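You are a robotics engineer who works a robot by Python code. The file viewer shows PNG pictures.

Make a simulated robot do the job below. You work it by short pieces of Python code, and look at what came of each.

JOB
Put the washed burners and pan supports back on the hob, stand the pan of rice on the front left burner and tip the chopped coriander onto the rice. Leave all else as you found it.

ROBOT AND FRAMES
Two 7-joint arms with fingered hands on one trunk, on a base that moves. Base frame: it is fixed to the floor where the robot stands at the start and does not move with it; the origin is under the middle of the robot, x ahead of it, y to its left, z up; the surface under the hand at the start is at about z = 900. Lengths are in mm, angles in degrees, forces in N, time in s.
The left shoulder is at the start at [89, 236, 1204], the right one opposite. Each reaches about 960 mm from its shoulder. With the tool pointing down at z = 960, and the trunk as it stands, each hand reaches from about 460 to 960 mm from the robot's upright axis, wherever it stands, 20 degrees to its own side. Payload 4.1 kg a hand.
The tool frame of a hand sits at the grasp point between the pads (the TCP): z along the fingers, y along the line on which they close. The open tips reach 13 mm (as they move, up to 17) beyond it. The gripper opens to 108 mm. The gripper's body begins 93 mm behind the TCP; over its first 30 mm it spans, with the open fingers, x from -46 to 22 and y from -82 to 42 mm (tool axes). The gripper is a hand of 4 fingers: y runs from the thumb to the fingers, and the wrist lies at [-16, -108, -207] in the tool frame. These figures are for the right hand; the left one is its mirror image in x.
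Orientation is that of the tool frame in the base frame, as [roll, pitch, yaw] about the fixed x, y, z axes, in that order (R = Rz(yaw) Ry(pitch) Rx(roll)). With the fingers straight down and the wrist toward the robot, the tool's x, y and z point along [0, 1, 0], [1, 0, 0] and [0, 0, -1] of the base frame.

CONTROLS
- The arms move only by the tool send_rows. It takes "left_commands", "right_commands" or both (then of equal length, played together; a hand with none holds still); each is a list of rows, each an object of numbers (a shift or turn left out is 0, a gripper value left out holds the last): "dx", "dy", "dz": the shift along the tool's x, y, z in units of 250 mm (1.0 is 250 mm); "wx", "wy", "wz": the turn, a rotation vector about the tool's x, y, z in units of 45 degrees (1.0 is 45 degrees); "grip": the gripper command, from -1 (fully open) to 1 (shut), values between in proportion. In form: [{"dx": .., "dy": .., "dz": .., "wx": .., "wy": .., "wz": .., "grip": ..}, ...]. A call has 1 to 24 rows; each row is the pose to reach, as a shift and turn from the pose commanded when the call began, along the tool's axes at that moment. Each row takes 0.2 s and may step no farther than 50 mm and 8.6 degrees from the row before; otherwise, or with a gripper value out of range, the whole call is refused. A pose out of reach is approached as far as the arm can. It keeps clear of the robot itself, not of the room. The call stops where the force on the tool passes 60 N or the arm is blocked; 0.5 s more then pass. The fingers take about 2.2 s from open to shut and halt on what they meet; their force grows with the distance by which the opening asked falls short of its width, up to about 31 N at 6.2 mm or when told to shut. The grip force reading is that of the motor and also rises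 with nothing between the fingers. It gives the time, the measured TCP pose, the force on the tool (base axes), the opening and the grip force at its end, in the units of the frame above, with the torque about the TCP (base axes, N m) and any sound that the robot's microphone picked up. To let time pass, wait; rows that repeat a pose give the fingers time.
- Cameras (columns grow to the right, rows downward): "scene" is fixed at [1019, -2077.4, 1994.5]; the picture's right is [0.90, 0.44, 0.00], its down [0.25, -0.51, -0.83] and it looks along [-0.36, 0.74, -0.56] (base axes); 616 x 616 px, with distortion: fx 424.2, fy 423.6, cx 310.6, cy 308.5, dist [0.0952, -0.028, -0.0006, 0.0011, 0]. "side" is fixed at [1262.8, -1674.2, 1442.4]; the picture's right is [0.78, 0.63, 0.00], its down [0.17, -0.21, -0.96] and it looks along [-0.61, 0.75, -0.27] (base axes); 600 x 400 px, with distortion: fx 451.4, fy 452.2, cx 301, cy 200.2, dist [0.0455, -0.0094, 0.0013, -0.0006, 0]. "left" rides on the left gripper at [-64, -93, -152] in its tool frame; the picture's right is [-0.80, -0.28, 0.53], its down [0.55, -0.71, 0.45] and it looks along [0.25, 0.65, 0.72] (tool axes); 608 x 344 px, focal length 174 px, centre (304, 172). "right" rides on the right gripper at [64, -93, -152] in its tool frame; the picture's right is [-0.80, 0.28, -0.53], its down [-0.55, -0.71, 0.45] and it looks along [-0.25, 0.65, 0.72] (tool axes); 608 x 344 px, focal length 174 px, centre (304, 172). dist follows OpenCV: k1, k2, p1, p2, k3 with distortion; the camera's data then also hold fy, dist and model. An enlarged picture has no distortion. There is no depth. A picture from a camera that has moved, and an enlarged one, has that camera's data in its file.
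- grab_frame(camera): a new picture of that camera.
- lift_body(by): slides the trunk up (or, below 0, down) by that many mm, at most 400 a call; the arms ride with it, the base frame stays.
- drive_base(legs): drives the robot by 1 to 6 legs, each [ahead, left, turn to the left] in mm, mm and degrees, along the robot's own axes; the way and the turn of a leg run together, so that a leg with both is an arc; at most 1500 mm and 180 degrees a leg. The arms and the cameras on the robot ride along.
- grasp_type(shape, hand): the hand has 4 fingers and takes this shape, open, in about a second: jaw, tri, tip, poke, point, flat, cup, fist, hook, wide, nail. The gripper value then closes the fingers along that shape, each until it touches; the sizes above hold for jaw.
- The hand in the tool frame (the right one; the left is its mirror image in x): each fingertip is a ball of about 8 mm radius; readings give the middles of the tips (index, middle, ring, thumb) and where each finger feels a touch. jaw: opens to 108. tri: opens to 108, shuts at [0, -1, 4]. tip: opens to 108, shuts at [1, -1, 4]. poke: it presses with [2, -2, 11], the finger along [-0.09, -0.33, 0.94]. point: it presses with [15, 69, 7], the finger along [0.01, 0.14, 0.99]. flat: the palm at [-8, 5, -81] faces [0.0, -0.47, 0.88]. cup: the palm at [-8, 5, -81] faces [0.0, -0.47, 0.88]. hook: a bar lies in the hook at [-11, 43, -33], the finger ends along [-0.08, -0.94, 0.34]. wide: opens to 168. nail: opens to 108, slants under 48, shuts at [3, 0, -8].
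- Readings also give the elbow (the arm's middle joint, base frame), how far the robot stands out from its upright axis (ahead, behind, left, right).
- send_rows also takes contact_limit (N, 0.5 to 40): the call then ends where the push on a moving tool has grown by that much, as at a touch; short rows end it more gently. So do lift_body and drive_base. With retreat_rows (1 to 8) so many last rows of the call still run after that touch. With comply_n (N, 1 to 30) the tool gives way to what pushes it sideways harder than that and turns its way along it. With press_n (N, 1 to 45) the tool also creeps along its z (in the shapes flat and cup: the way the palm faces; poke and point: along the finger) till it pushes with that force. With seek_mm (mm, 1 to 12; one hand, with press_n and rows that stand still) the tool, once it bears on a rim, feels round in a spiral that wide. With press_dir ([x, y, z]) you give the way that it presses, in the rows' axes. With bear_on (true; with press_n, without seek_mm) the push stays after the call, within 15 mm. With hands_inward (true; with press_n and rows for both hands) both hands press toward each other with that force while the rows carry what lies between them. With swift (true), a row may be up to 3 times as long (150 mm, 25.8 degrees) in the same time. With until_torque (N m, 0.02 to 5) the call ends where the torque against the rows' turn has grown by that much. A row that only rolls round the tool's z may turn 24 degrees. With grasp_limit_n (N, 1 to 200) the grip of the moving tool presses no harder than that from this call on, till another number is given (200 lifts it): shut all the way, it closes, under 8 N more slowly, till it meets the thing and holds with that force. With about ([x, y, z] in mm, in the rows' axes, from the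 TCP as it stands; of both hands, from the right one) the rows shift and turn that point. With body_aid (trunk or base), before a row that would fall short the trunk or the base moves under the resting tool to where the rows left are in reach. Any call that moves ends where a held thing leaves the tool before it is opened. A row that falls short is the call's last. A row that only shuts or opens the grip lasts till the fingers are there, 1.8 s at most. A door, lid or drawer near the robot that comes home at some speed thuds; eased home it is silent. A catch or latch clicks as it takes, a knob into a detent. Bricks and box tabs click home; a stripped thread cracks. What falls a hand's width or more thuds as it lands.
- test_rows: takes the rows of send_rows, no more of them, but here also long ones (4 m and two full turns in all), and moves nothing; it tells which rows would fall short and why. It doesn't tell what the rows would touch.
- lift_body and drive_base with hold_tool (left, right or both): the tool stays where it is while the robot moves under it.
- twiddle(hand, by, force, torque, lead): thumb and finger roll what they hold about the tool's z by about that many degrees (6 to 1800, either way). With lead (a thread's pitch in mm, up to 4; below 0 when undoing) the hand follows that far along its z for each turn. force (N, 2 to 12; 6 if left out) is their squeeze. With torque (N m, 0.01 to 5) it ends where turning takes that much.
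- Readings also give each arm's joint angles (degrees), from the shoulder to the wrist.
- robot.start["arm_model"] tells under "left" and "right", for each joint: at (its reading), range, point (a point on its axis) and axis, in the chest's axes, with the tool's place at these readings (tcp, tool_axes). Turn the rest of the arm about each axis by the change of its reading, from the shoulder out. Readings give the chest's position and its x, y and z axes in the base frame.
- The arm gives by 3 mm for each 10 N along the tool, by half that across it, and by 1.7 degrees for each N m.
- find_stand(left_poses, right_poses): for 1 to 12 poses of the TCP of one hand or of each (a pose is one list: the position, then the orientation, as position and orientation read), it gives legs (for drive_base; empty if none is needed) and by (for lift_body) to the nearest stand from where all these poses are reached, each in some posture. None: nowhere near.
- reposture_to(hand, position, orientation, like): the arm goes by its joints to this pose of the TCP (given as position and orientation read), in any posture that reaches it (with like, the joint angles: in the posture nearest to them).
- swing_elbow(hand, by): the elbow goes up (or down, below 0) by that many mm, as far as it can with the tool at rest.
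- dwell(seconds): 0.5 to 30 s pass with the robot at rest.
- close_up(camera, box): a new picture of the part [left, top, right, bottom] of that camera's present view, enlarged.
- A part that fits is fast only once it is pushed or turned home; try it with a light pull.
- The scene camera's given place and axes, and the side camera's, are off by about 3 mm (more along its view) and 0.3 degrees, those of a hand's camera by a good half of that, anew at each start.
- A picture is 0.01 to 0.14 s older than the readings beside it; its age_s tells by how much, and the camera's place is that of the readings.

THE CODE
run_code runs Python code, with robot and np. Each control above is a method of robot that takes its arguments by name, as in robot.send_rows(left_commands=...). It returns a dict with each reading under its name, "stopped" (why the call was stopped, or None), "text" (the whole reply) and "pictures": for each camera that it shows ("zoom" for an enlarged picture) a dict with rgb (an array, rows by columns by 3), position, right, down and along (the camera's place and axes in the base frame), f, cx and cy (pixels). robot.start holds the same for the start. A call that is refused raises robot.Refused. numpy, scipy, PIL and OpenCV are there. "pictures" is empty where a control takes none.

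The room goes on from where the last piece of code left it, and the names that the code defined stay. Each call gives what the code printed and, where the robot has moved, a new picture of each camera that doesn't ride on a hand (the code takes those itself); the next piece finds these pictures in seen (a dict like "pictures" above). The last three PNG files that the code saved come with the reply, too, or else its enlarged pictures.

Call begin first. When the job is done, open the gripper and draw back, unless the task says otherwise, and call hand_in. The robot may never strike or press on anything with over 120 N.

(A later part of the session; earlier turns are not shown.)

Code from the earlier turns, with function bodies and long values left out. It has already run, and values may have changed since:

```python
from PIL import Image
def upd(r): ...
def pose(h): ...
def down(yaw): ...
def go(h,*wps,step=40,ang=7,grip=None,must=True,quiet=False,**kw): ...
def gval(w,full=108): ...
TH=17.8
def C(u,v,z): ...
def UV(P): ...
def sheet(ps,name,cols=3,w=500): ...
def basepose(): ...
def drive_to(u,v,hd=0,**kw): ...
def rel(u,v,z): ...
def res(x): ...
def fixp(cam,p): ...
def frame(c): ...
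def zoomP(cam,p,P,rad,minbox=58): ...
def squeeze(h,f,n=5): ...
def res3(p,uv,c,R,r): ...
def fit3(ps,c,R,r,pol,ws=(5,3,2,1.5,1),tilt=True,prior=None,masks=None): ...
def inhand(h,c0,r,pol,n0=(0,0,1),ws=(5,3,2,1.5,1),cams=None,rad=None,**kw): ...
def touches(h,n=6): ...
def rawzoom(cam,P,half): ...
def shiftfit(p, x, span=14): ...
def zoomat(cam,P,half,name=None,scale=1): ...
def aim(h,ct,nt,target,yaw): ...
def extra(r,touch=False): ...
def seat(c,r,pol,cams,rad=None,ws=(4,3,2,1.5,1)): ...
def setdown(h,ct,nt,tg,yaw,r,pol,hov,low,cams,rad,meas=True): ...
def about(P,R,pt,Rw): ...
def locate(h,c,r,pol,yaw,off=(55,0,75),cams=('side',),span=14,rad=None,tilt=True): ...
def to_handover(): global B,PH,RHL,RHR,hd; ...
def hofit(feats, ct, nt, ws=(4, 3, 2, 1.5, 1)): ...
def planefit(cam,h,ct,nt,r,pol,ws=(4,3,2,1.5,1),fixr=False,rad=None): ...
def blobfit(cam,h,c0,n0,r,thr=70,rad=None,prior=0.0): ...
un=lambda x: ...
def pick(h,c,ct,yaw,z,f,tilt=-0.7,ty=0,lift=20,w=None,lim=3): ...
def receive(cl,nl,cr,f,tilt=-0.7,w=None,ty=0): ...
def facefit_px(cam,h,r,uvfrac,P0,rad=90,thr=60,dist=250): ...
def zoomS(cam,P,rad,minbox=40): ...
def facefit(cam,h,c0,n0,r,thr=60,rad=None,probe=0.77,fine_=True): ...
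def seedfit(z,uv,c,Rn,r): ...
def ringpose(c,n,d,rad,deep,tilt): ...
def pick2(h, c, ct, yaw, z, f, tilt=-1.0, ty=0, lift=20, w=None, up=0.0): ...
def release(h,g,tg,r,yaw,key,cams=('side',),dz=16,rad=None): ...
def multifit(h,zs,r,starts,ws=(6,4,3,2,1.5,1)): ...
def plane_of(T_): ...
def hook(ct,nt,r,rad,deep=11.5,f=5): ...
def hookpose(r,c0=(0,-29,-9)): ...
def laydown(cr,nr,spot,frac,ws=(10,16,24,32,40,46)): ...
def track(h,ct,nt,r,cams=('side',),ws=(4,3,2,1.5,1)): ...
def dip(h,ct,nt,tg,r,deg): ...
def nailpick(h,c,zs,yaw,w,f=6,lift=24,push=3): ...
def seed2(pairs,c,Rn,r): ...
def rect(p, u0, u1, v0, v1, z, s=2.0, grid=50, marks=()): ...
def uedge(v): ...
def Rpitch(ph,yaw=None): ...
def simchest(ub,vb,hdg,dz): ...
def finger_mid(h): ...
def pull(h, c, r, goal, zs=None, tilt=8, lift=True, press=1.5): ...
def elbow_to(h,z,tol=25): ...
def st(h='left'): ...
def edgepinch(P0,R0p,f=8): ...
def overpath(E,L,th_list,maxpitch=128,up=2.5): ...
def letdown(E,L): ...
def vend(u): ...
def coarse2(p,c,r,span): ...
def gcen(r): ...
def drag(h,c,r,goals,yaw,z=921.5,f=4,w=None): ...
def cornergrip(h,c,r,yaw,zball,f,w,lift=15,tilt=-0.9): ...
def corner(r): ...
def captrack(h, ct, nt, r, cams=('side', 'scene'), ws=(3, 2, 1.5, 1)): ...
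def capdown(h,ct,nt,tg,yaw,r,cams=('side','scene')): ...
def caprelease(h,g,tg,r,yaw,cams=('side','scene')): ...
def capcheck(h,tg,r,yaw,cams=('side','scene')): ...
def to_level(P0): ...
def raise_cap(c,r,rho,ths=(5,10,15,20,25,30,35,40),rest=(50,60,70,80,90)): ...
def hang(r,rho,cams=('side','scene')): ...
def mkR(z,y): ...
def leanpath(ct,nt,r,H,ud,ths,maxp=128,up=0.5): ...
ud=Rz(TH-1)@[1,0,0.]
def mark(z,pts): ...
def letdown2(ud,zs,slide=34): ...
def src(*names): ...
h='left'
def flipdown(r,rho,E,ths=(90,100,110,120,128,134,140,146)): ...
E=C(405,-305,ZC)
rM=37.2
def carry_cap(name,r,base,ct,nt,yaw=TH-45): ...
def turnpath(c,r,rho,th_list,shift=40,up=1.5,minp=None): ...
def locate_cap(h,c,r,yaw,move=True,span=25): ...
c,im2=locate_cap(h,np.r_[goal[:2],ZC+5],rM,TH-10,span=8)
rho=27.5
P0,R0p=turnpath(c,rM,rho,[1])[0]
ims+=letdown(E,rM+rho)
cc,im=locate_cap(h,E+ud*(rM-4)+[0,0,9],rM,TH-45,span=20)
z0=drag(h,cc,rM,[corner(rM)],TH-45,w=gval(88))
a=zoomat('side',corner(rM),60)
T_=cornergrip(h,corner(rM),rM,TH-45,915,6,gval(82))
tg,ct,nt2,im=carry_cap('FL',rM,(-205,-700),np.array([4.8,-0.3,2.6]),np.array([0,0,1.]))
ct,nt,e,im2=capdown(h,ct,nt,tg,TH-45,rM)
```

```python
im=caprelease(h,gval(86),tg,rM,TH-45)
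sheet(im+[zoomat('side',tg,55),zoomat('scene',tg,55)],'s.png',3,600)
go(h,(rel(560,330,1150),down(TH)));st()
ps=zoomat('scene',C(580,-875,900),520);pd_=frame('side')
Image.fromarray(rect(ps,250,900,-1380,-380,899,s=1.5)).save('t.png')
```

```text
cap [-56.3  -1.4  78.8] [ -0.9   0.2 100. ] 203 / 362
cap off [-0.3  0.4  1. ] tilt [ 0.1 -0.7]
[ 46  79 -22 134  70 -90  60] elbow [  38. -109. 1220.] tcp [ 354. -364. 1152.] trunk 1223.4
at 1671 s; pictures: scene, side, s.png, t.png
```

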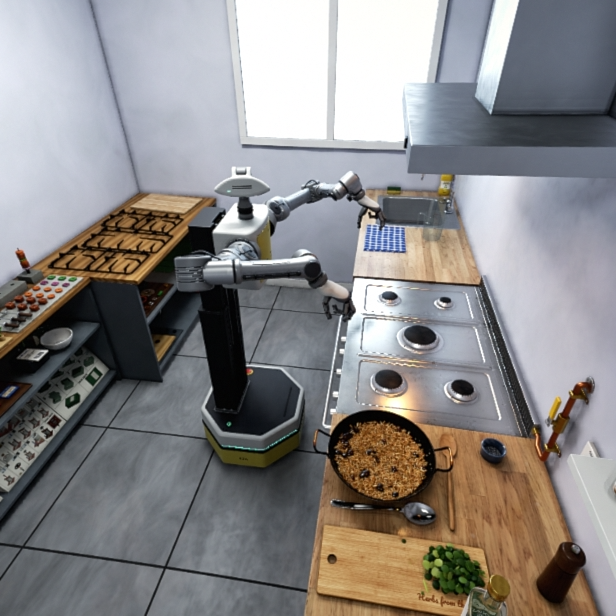

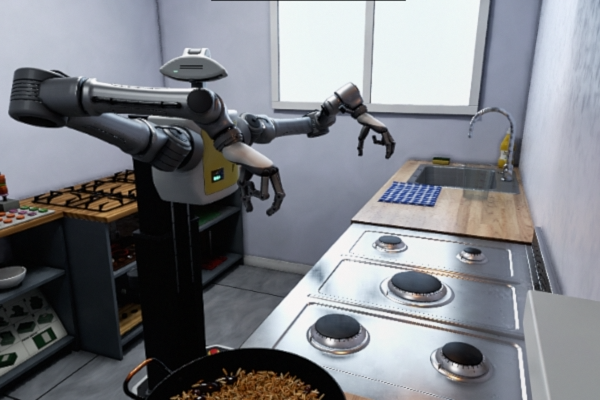

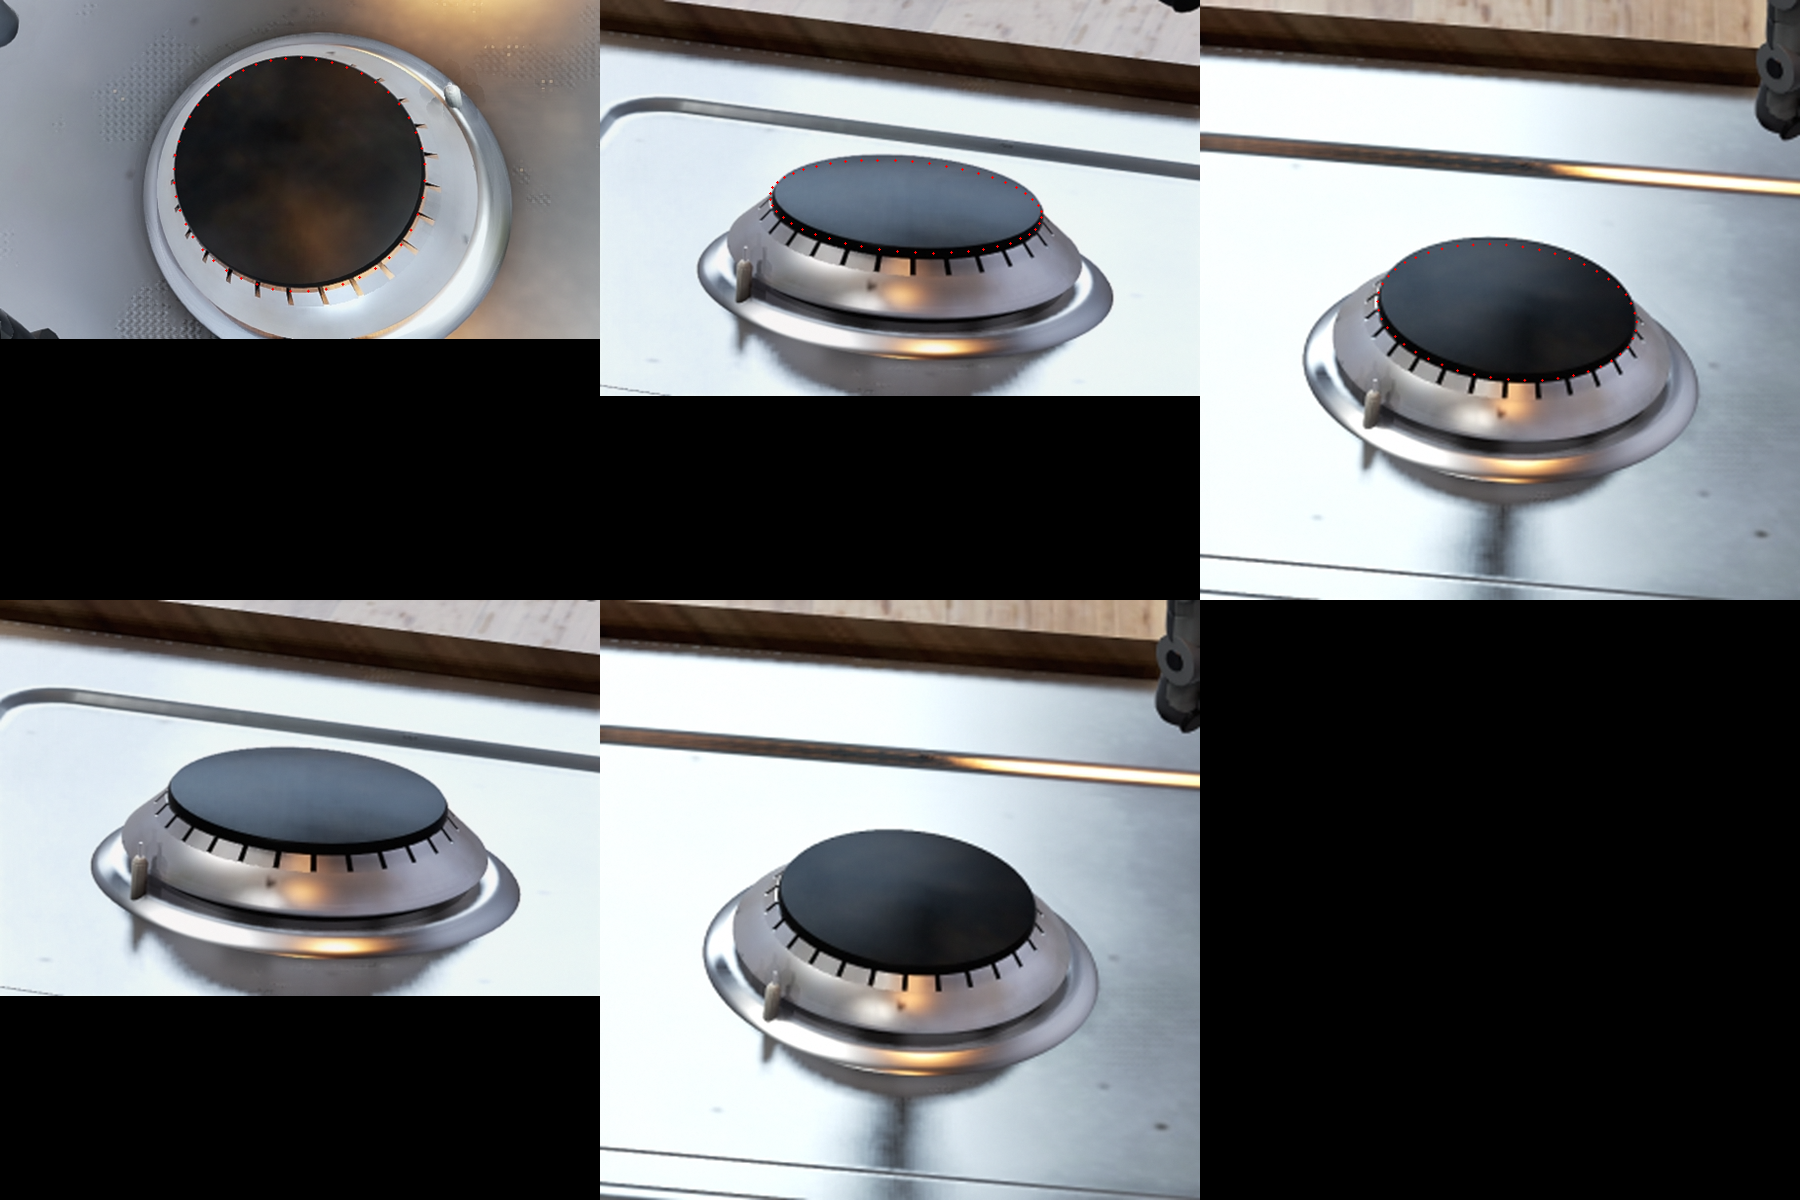

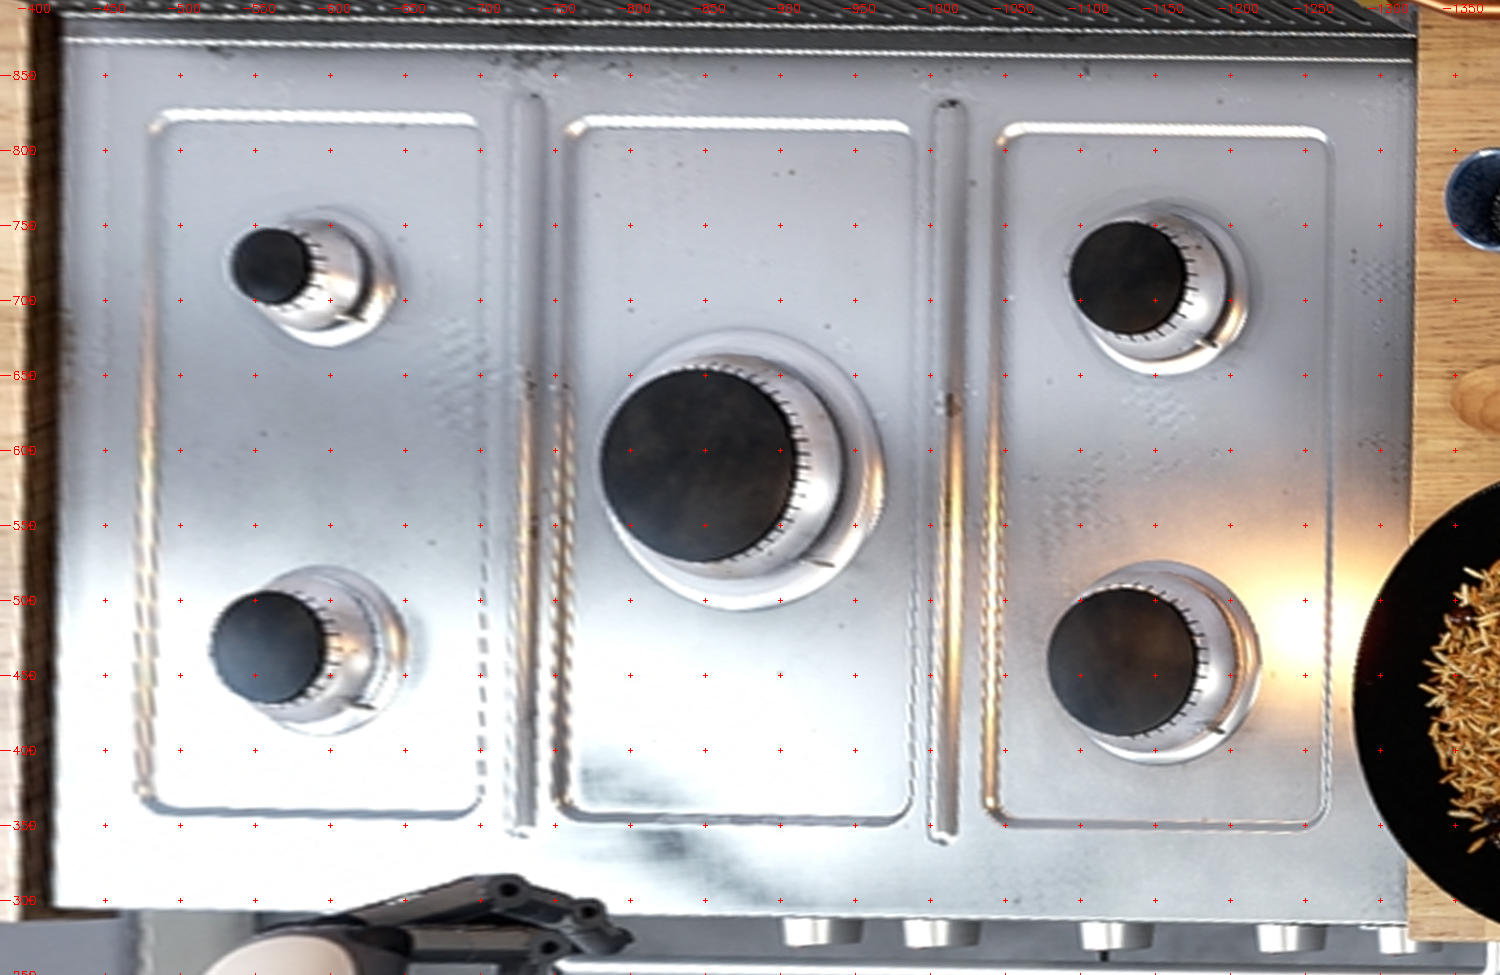

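```python
HOBIM=ps
drive_to(-330,-450);st('left');st('right')
r_=upd(robot.drive_base(legs=[[0,0,-90],[0,0,-90]]));extra(r_);B,hd=basepose();print(UV(B),hd-TH)
ps=zoomat('scene',C(-1230,80,790),450);pd_=zoomat('side',C(-1230,80,790),300)
sheet([ps,pd_],'s.png',2,900)
Image.fromarray(rect(ps,-1600,-850,-450,650,800,s=1.3)).save('t.png')
```

```text
base [-329.8 -450.7] -0.0
[ 46  79 -22 134  70 -90  60] elbow [ -82.  139. 1220.] tcp [ 233. -117. 1152.] trunk 1223.4
[  54  117  -48  120  -82   52 -152] elbow [ -267. -1039.  1385.] tcp [ 142. -868. 1152.] trunk 1223.4
[-326.6 -451.8    0. ] -181.89159399293834
at 1681 s; pictures: scene, side, s.png, t.png
```

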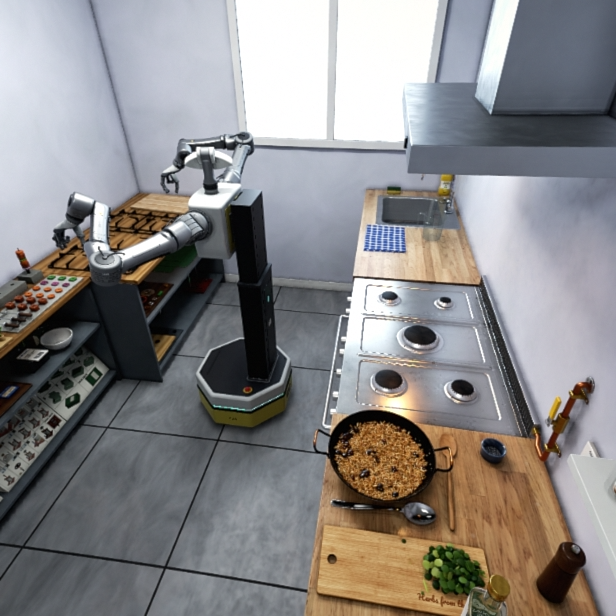

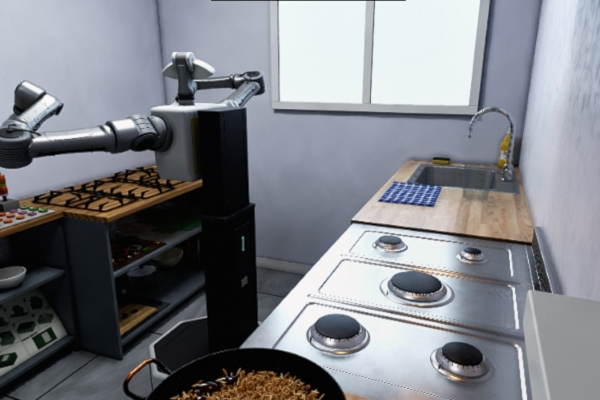

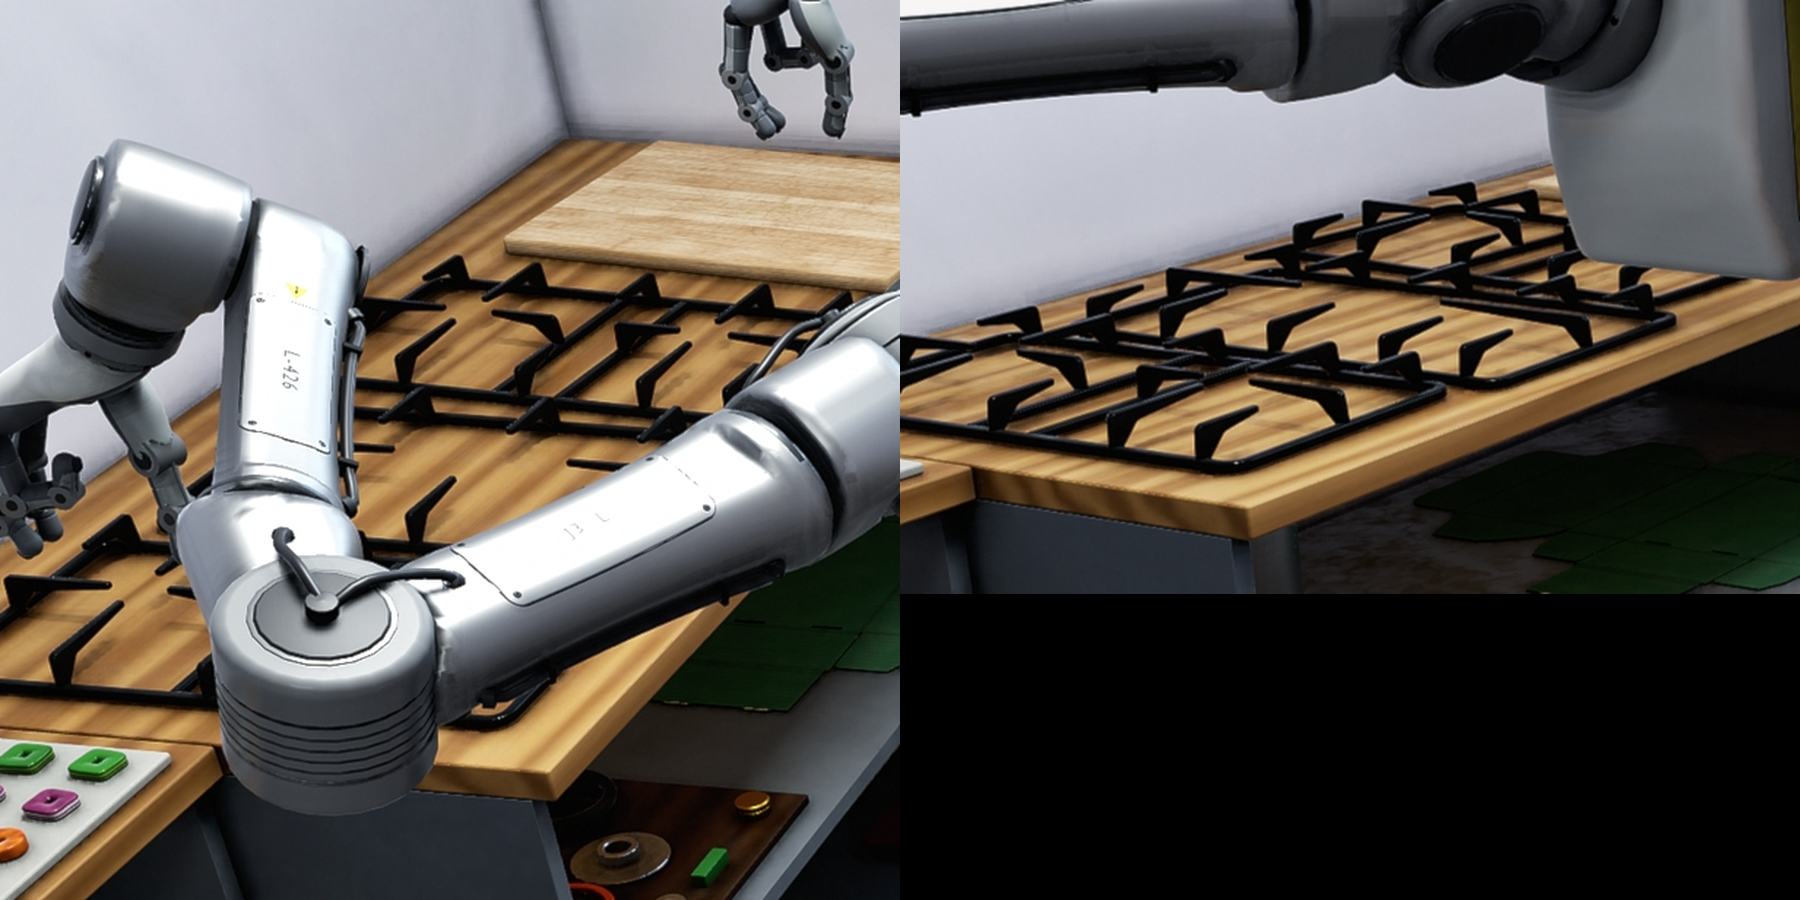

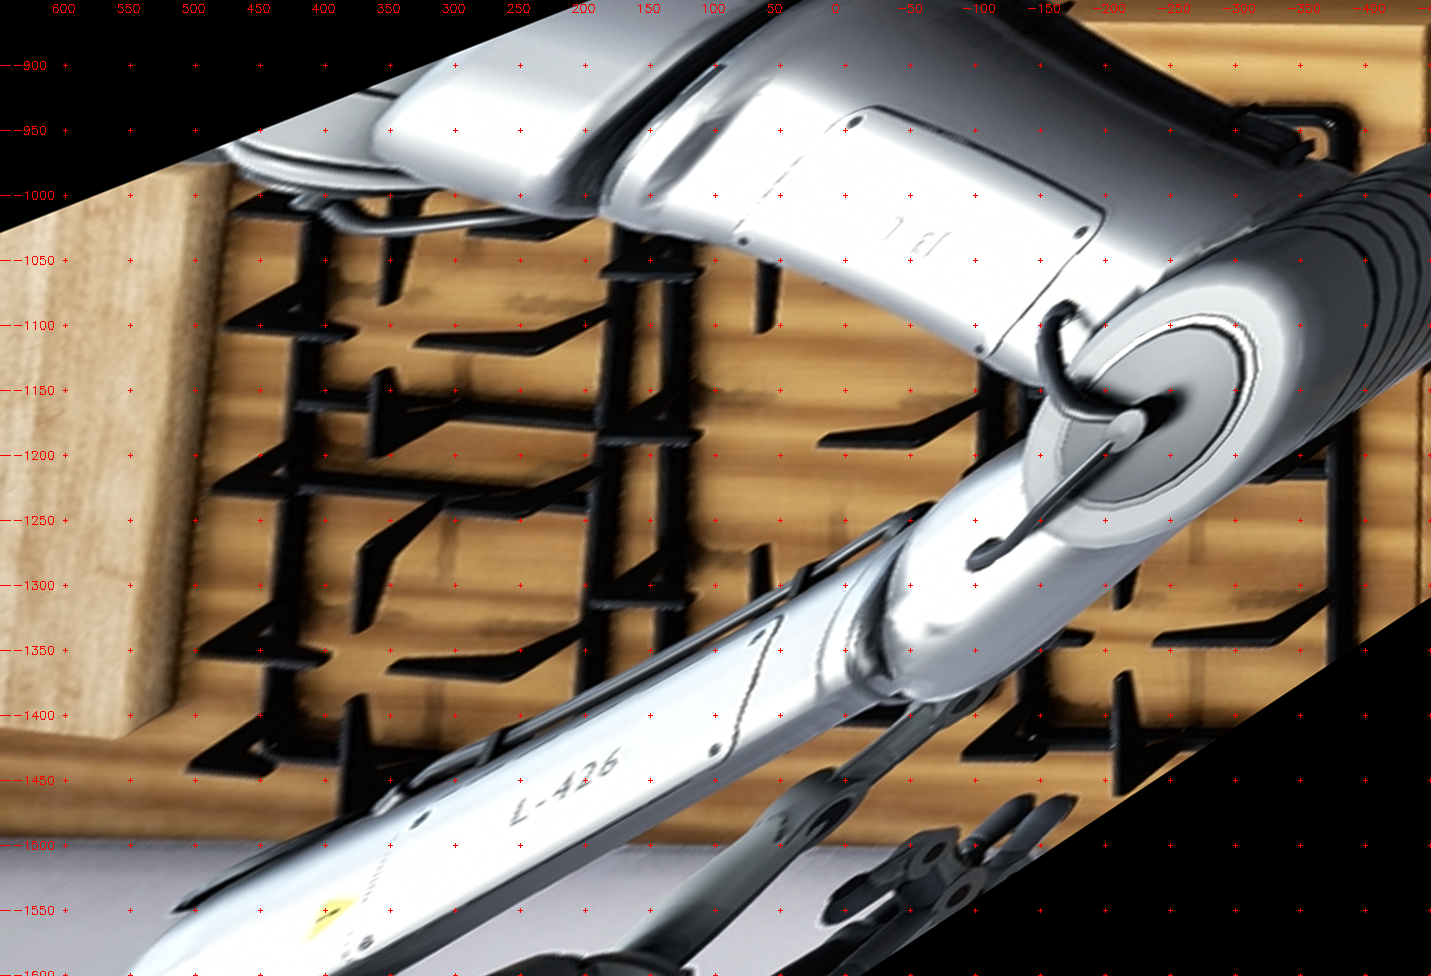

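```python
drive_to(-560,60,180)
TB=TH+180
go('left',(rel(640,200,1080),down(TB)));go('right',(rel(640,-200,1080),down(TB)));st('left');st('right')
pl,pr=frame('left'),frame('right')
sheet([pl,pr],'s.png',2,900)
zl=zoomS('left',C(-1230,80,790),330);zr=zoomS('right',C(-1230,80,790),330)
sheet([rect(pl,-1550,-880,-420,580,780,s=1.2),rect(pr,-1550,-880,-420,580,780,s=1.2)],'t.png',1,1200)
```

```text
base [-560.1   66.5] -179.9
[ 58  55 -43 124  50 -96  68] elbow [-930. -423. 1154.] tcp [-1199.  -135.  1079.] trunk 1223.6
[  71   63  -50  105 -117   82 -125] elbow [-926.  566. 1240.] tcp [-1204.   265.  1080.] trunk 1223.6
at 1690 s; pictures: scene, side, s.png, t.png
```

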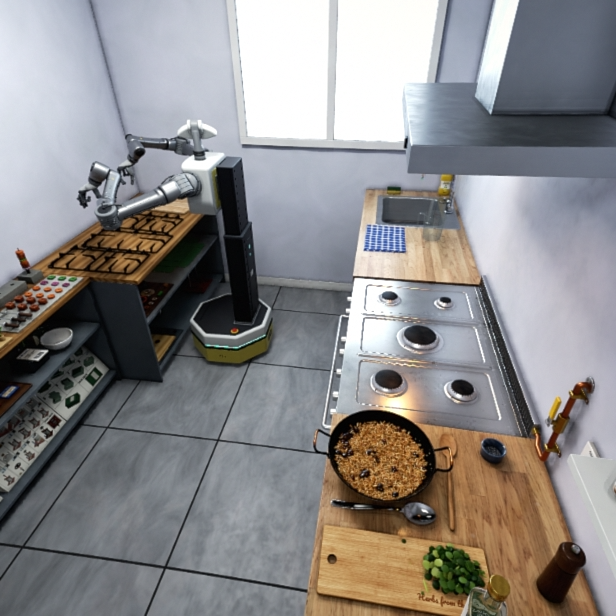

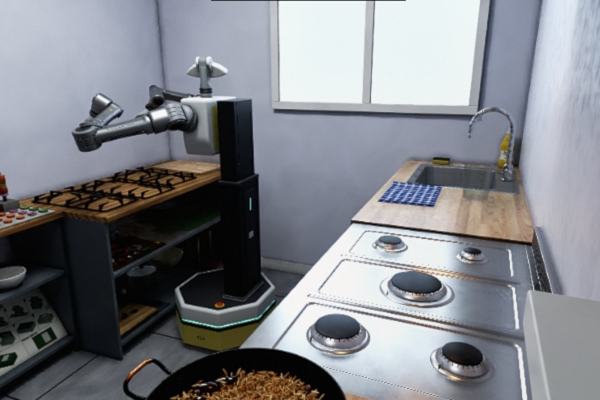

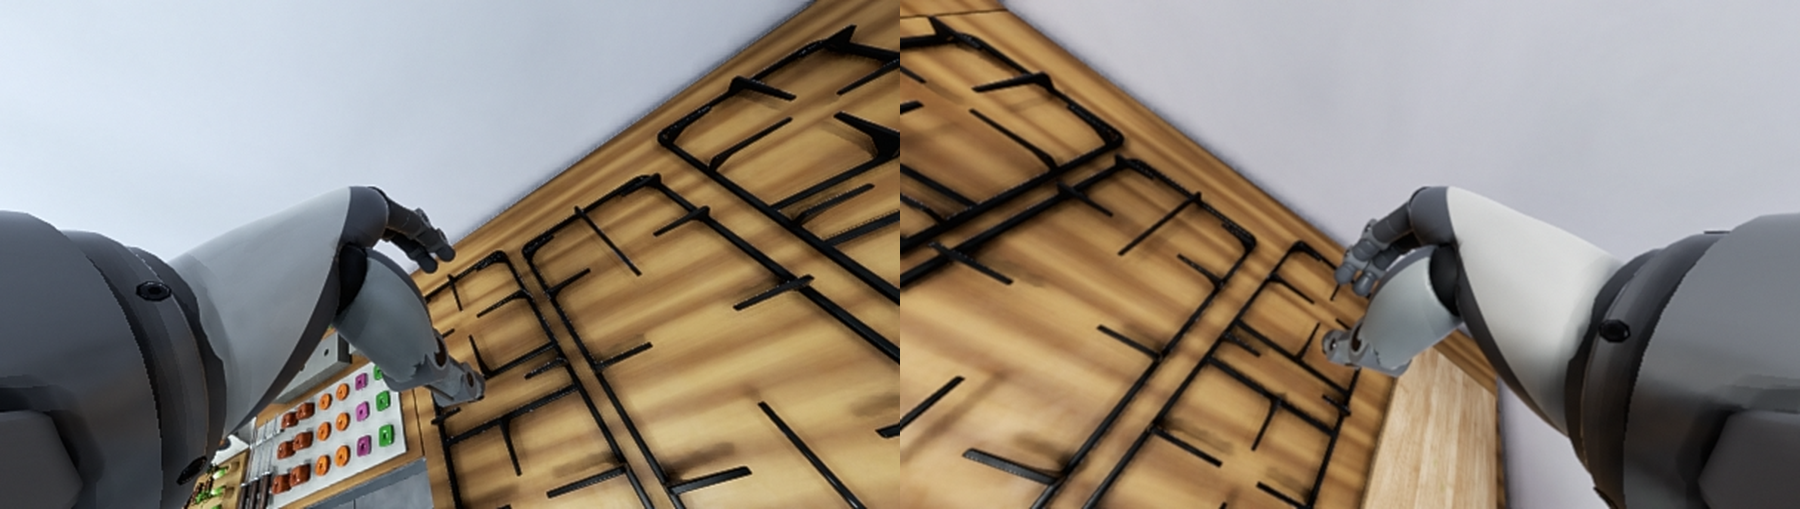

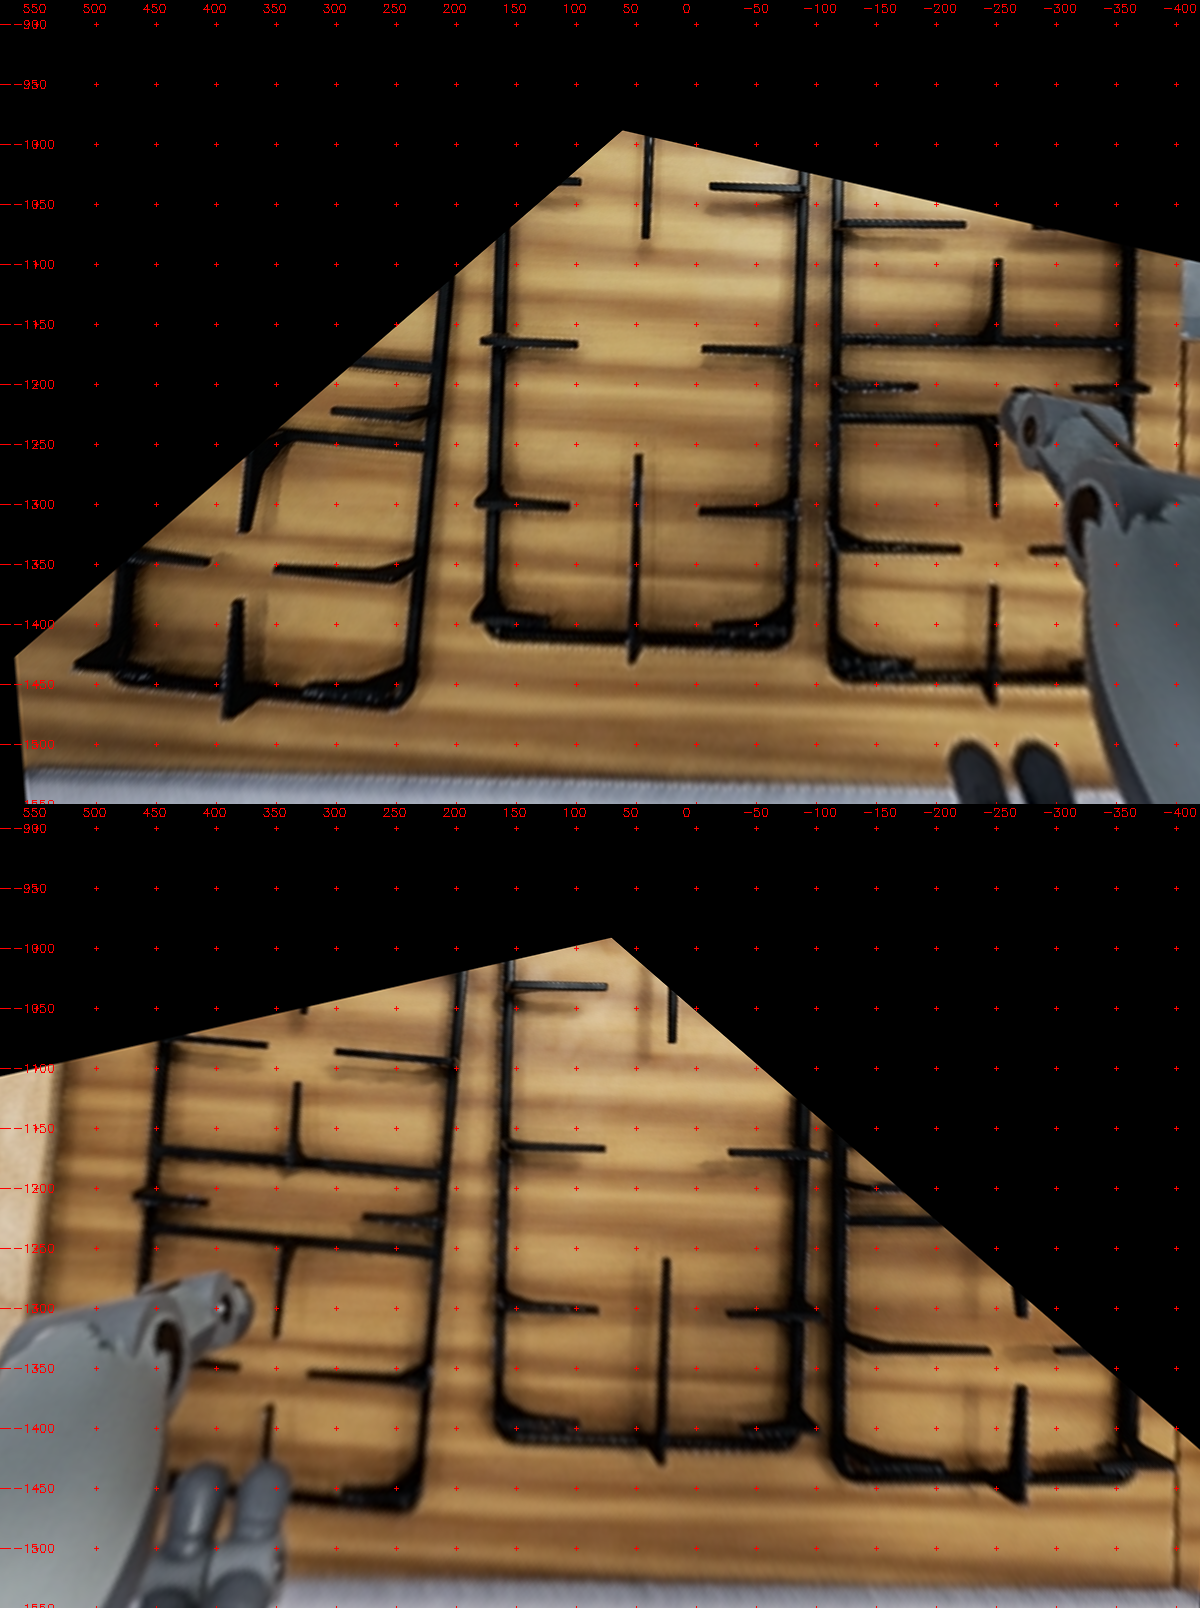

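```python
a=[zoomat('side',C(-1000,-330,785),55),zoomat('side',C(-1200,-300,795),70),zoomat('scene',C(-1000,-300,785),90),zoomat('scene',C(-1200,-240,795),150)]
sheet(a,'s.png',2,900)
go('right',(C(-1130,160,1040),down(TB)));go('left',(C(-1130,-380,1040),down(TB)))
pl,pr=frame('left'),frame('right')
zl=zoomS('left',C(-1200,-240,790),130);zr=zoomS('right',C(-1170,35,790),150)
sheet([pl,pr,zl,zr],'t.png',2,900)
```

```text
at 1693 s; pictures: scene, side, s.png, t.png
```

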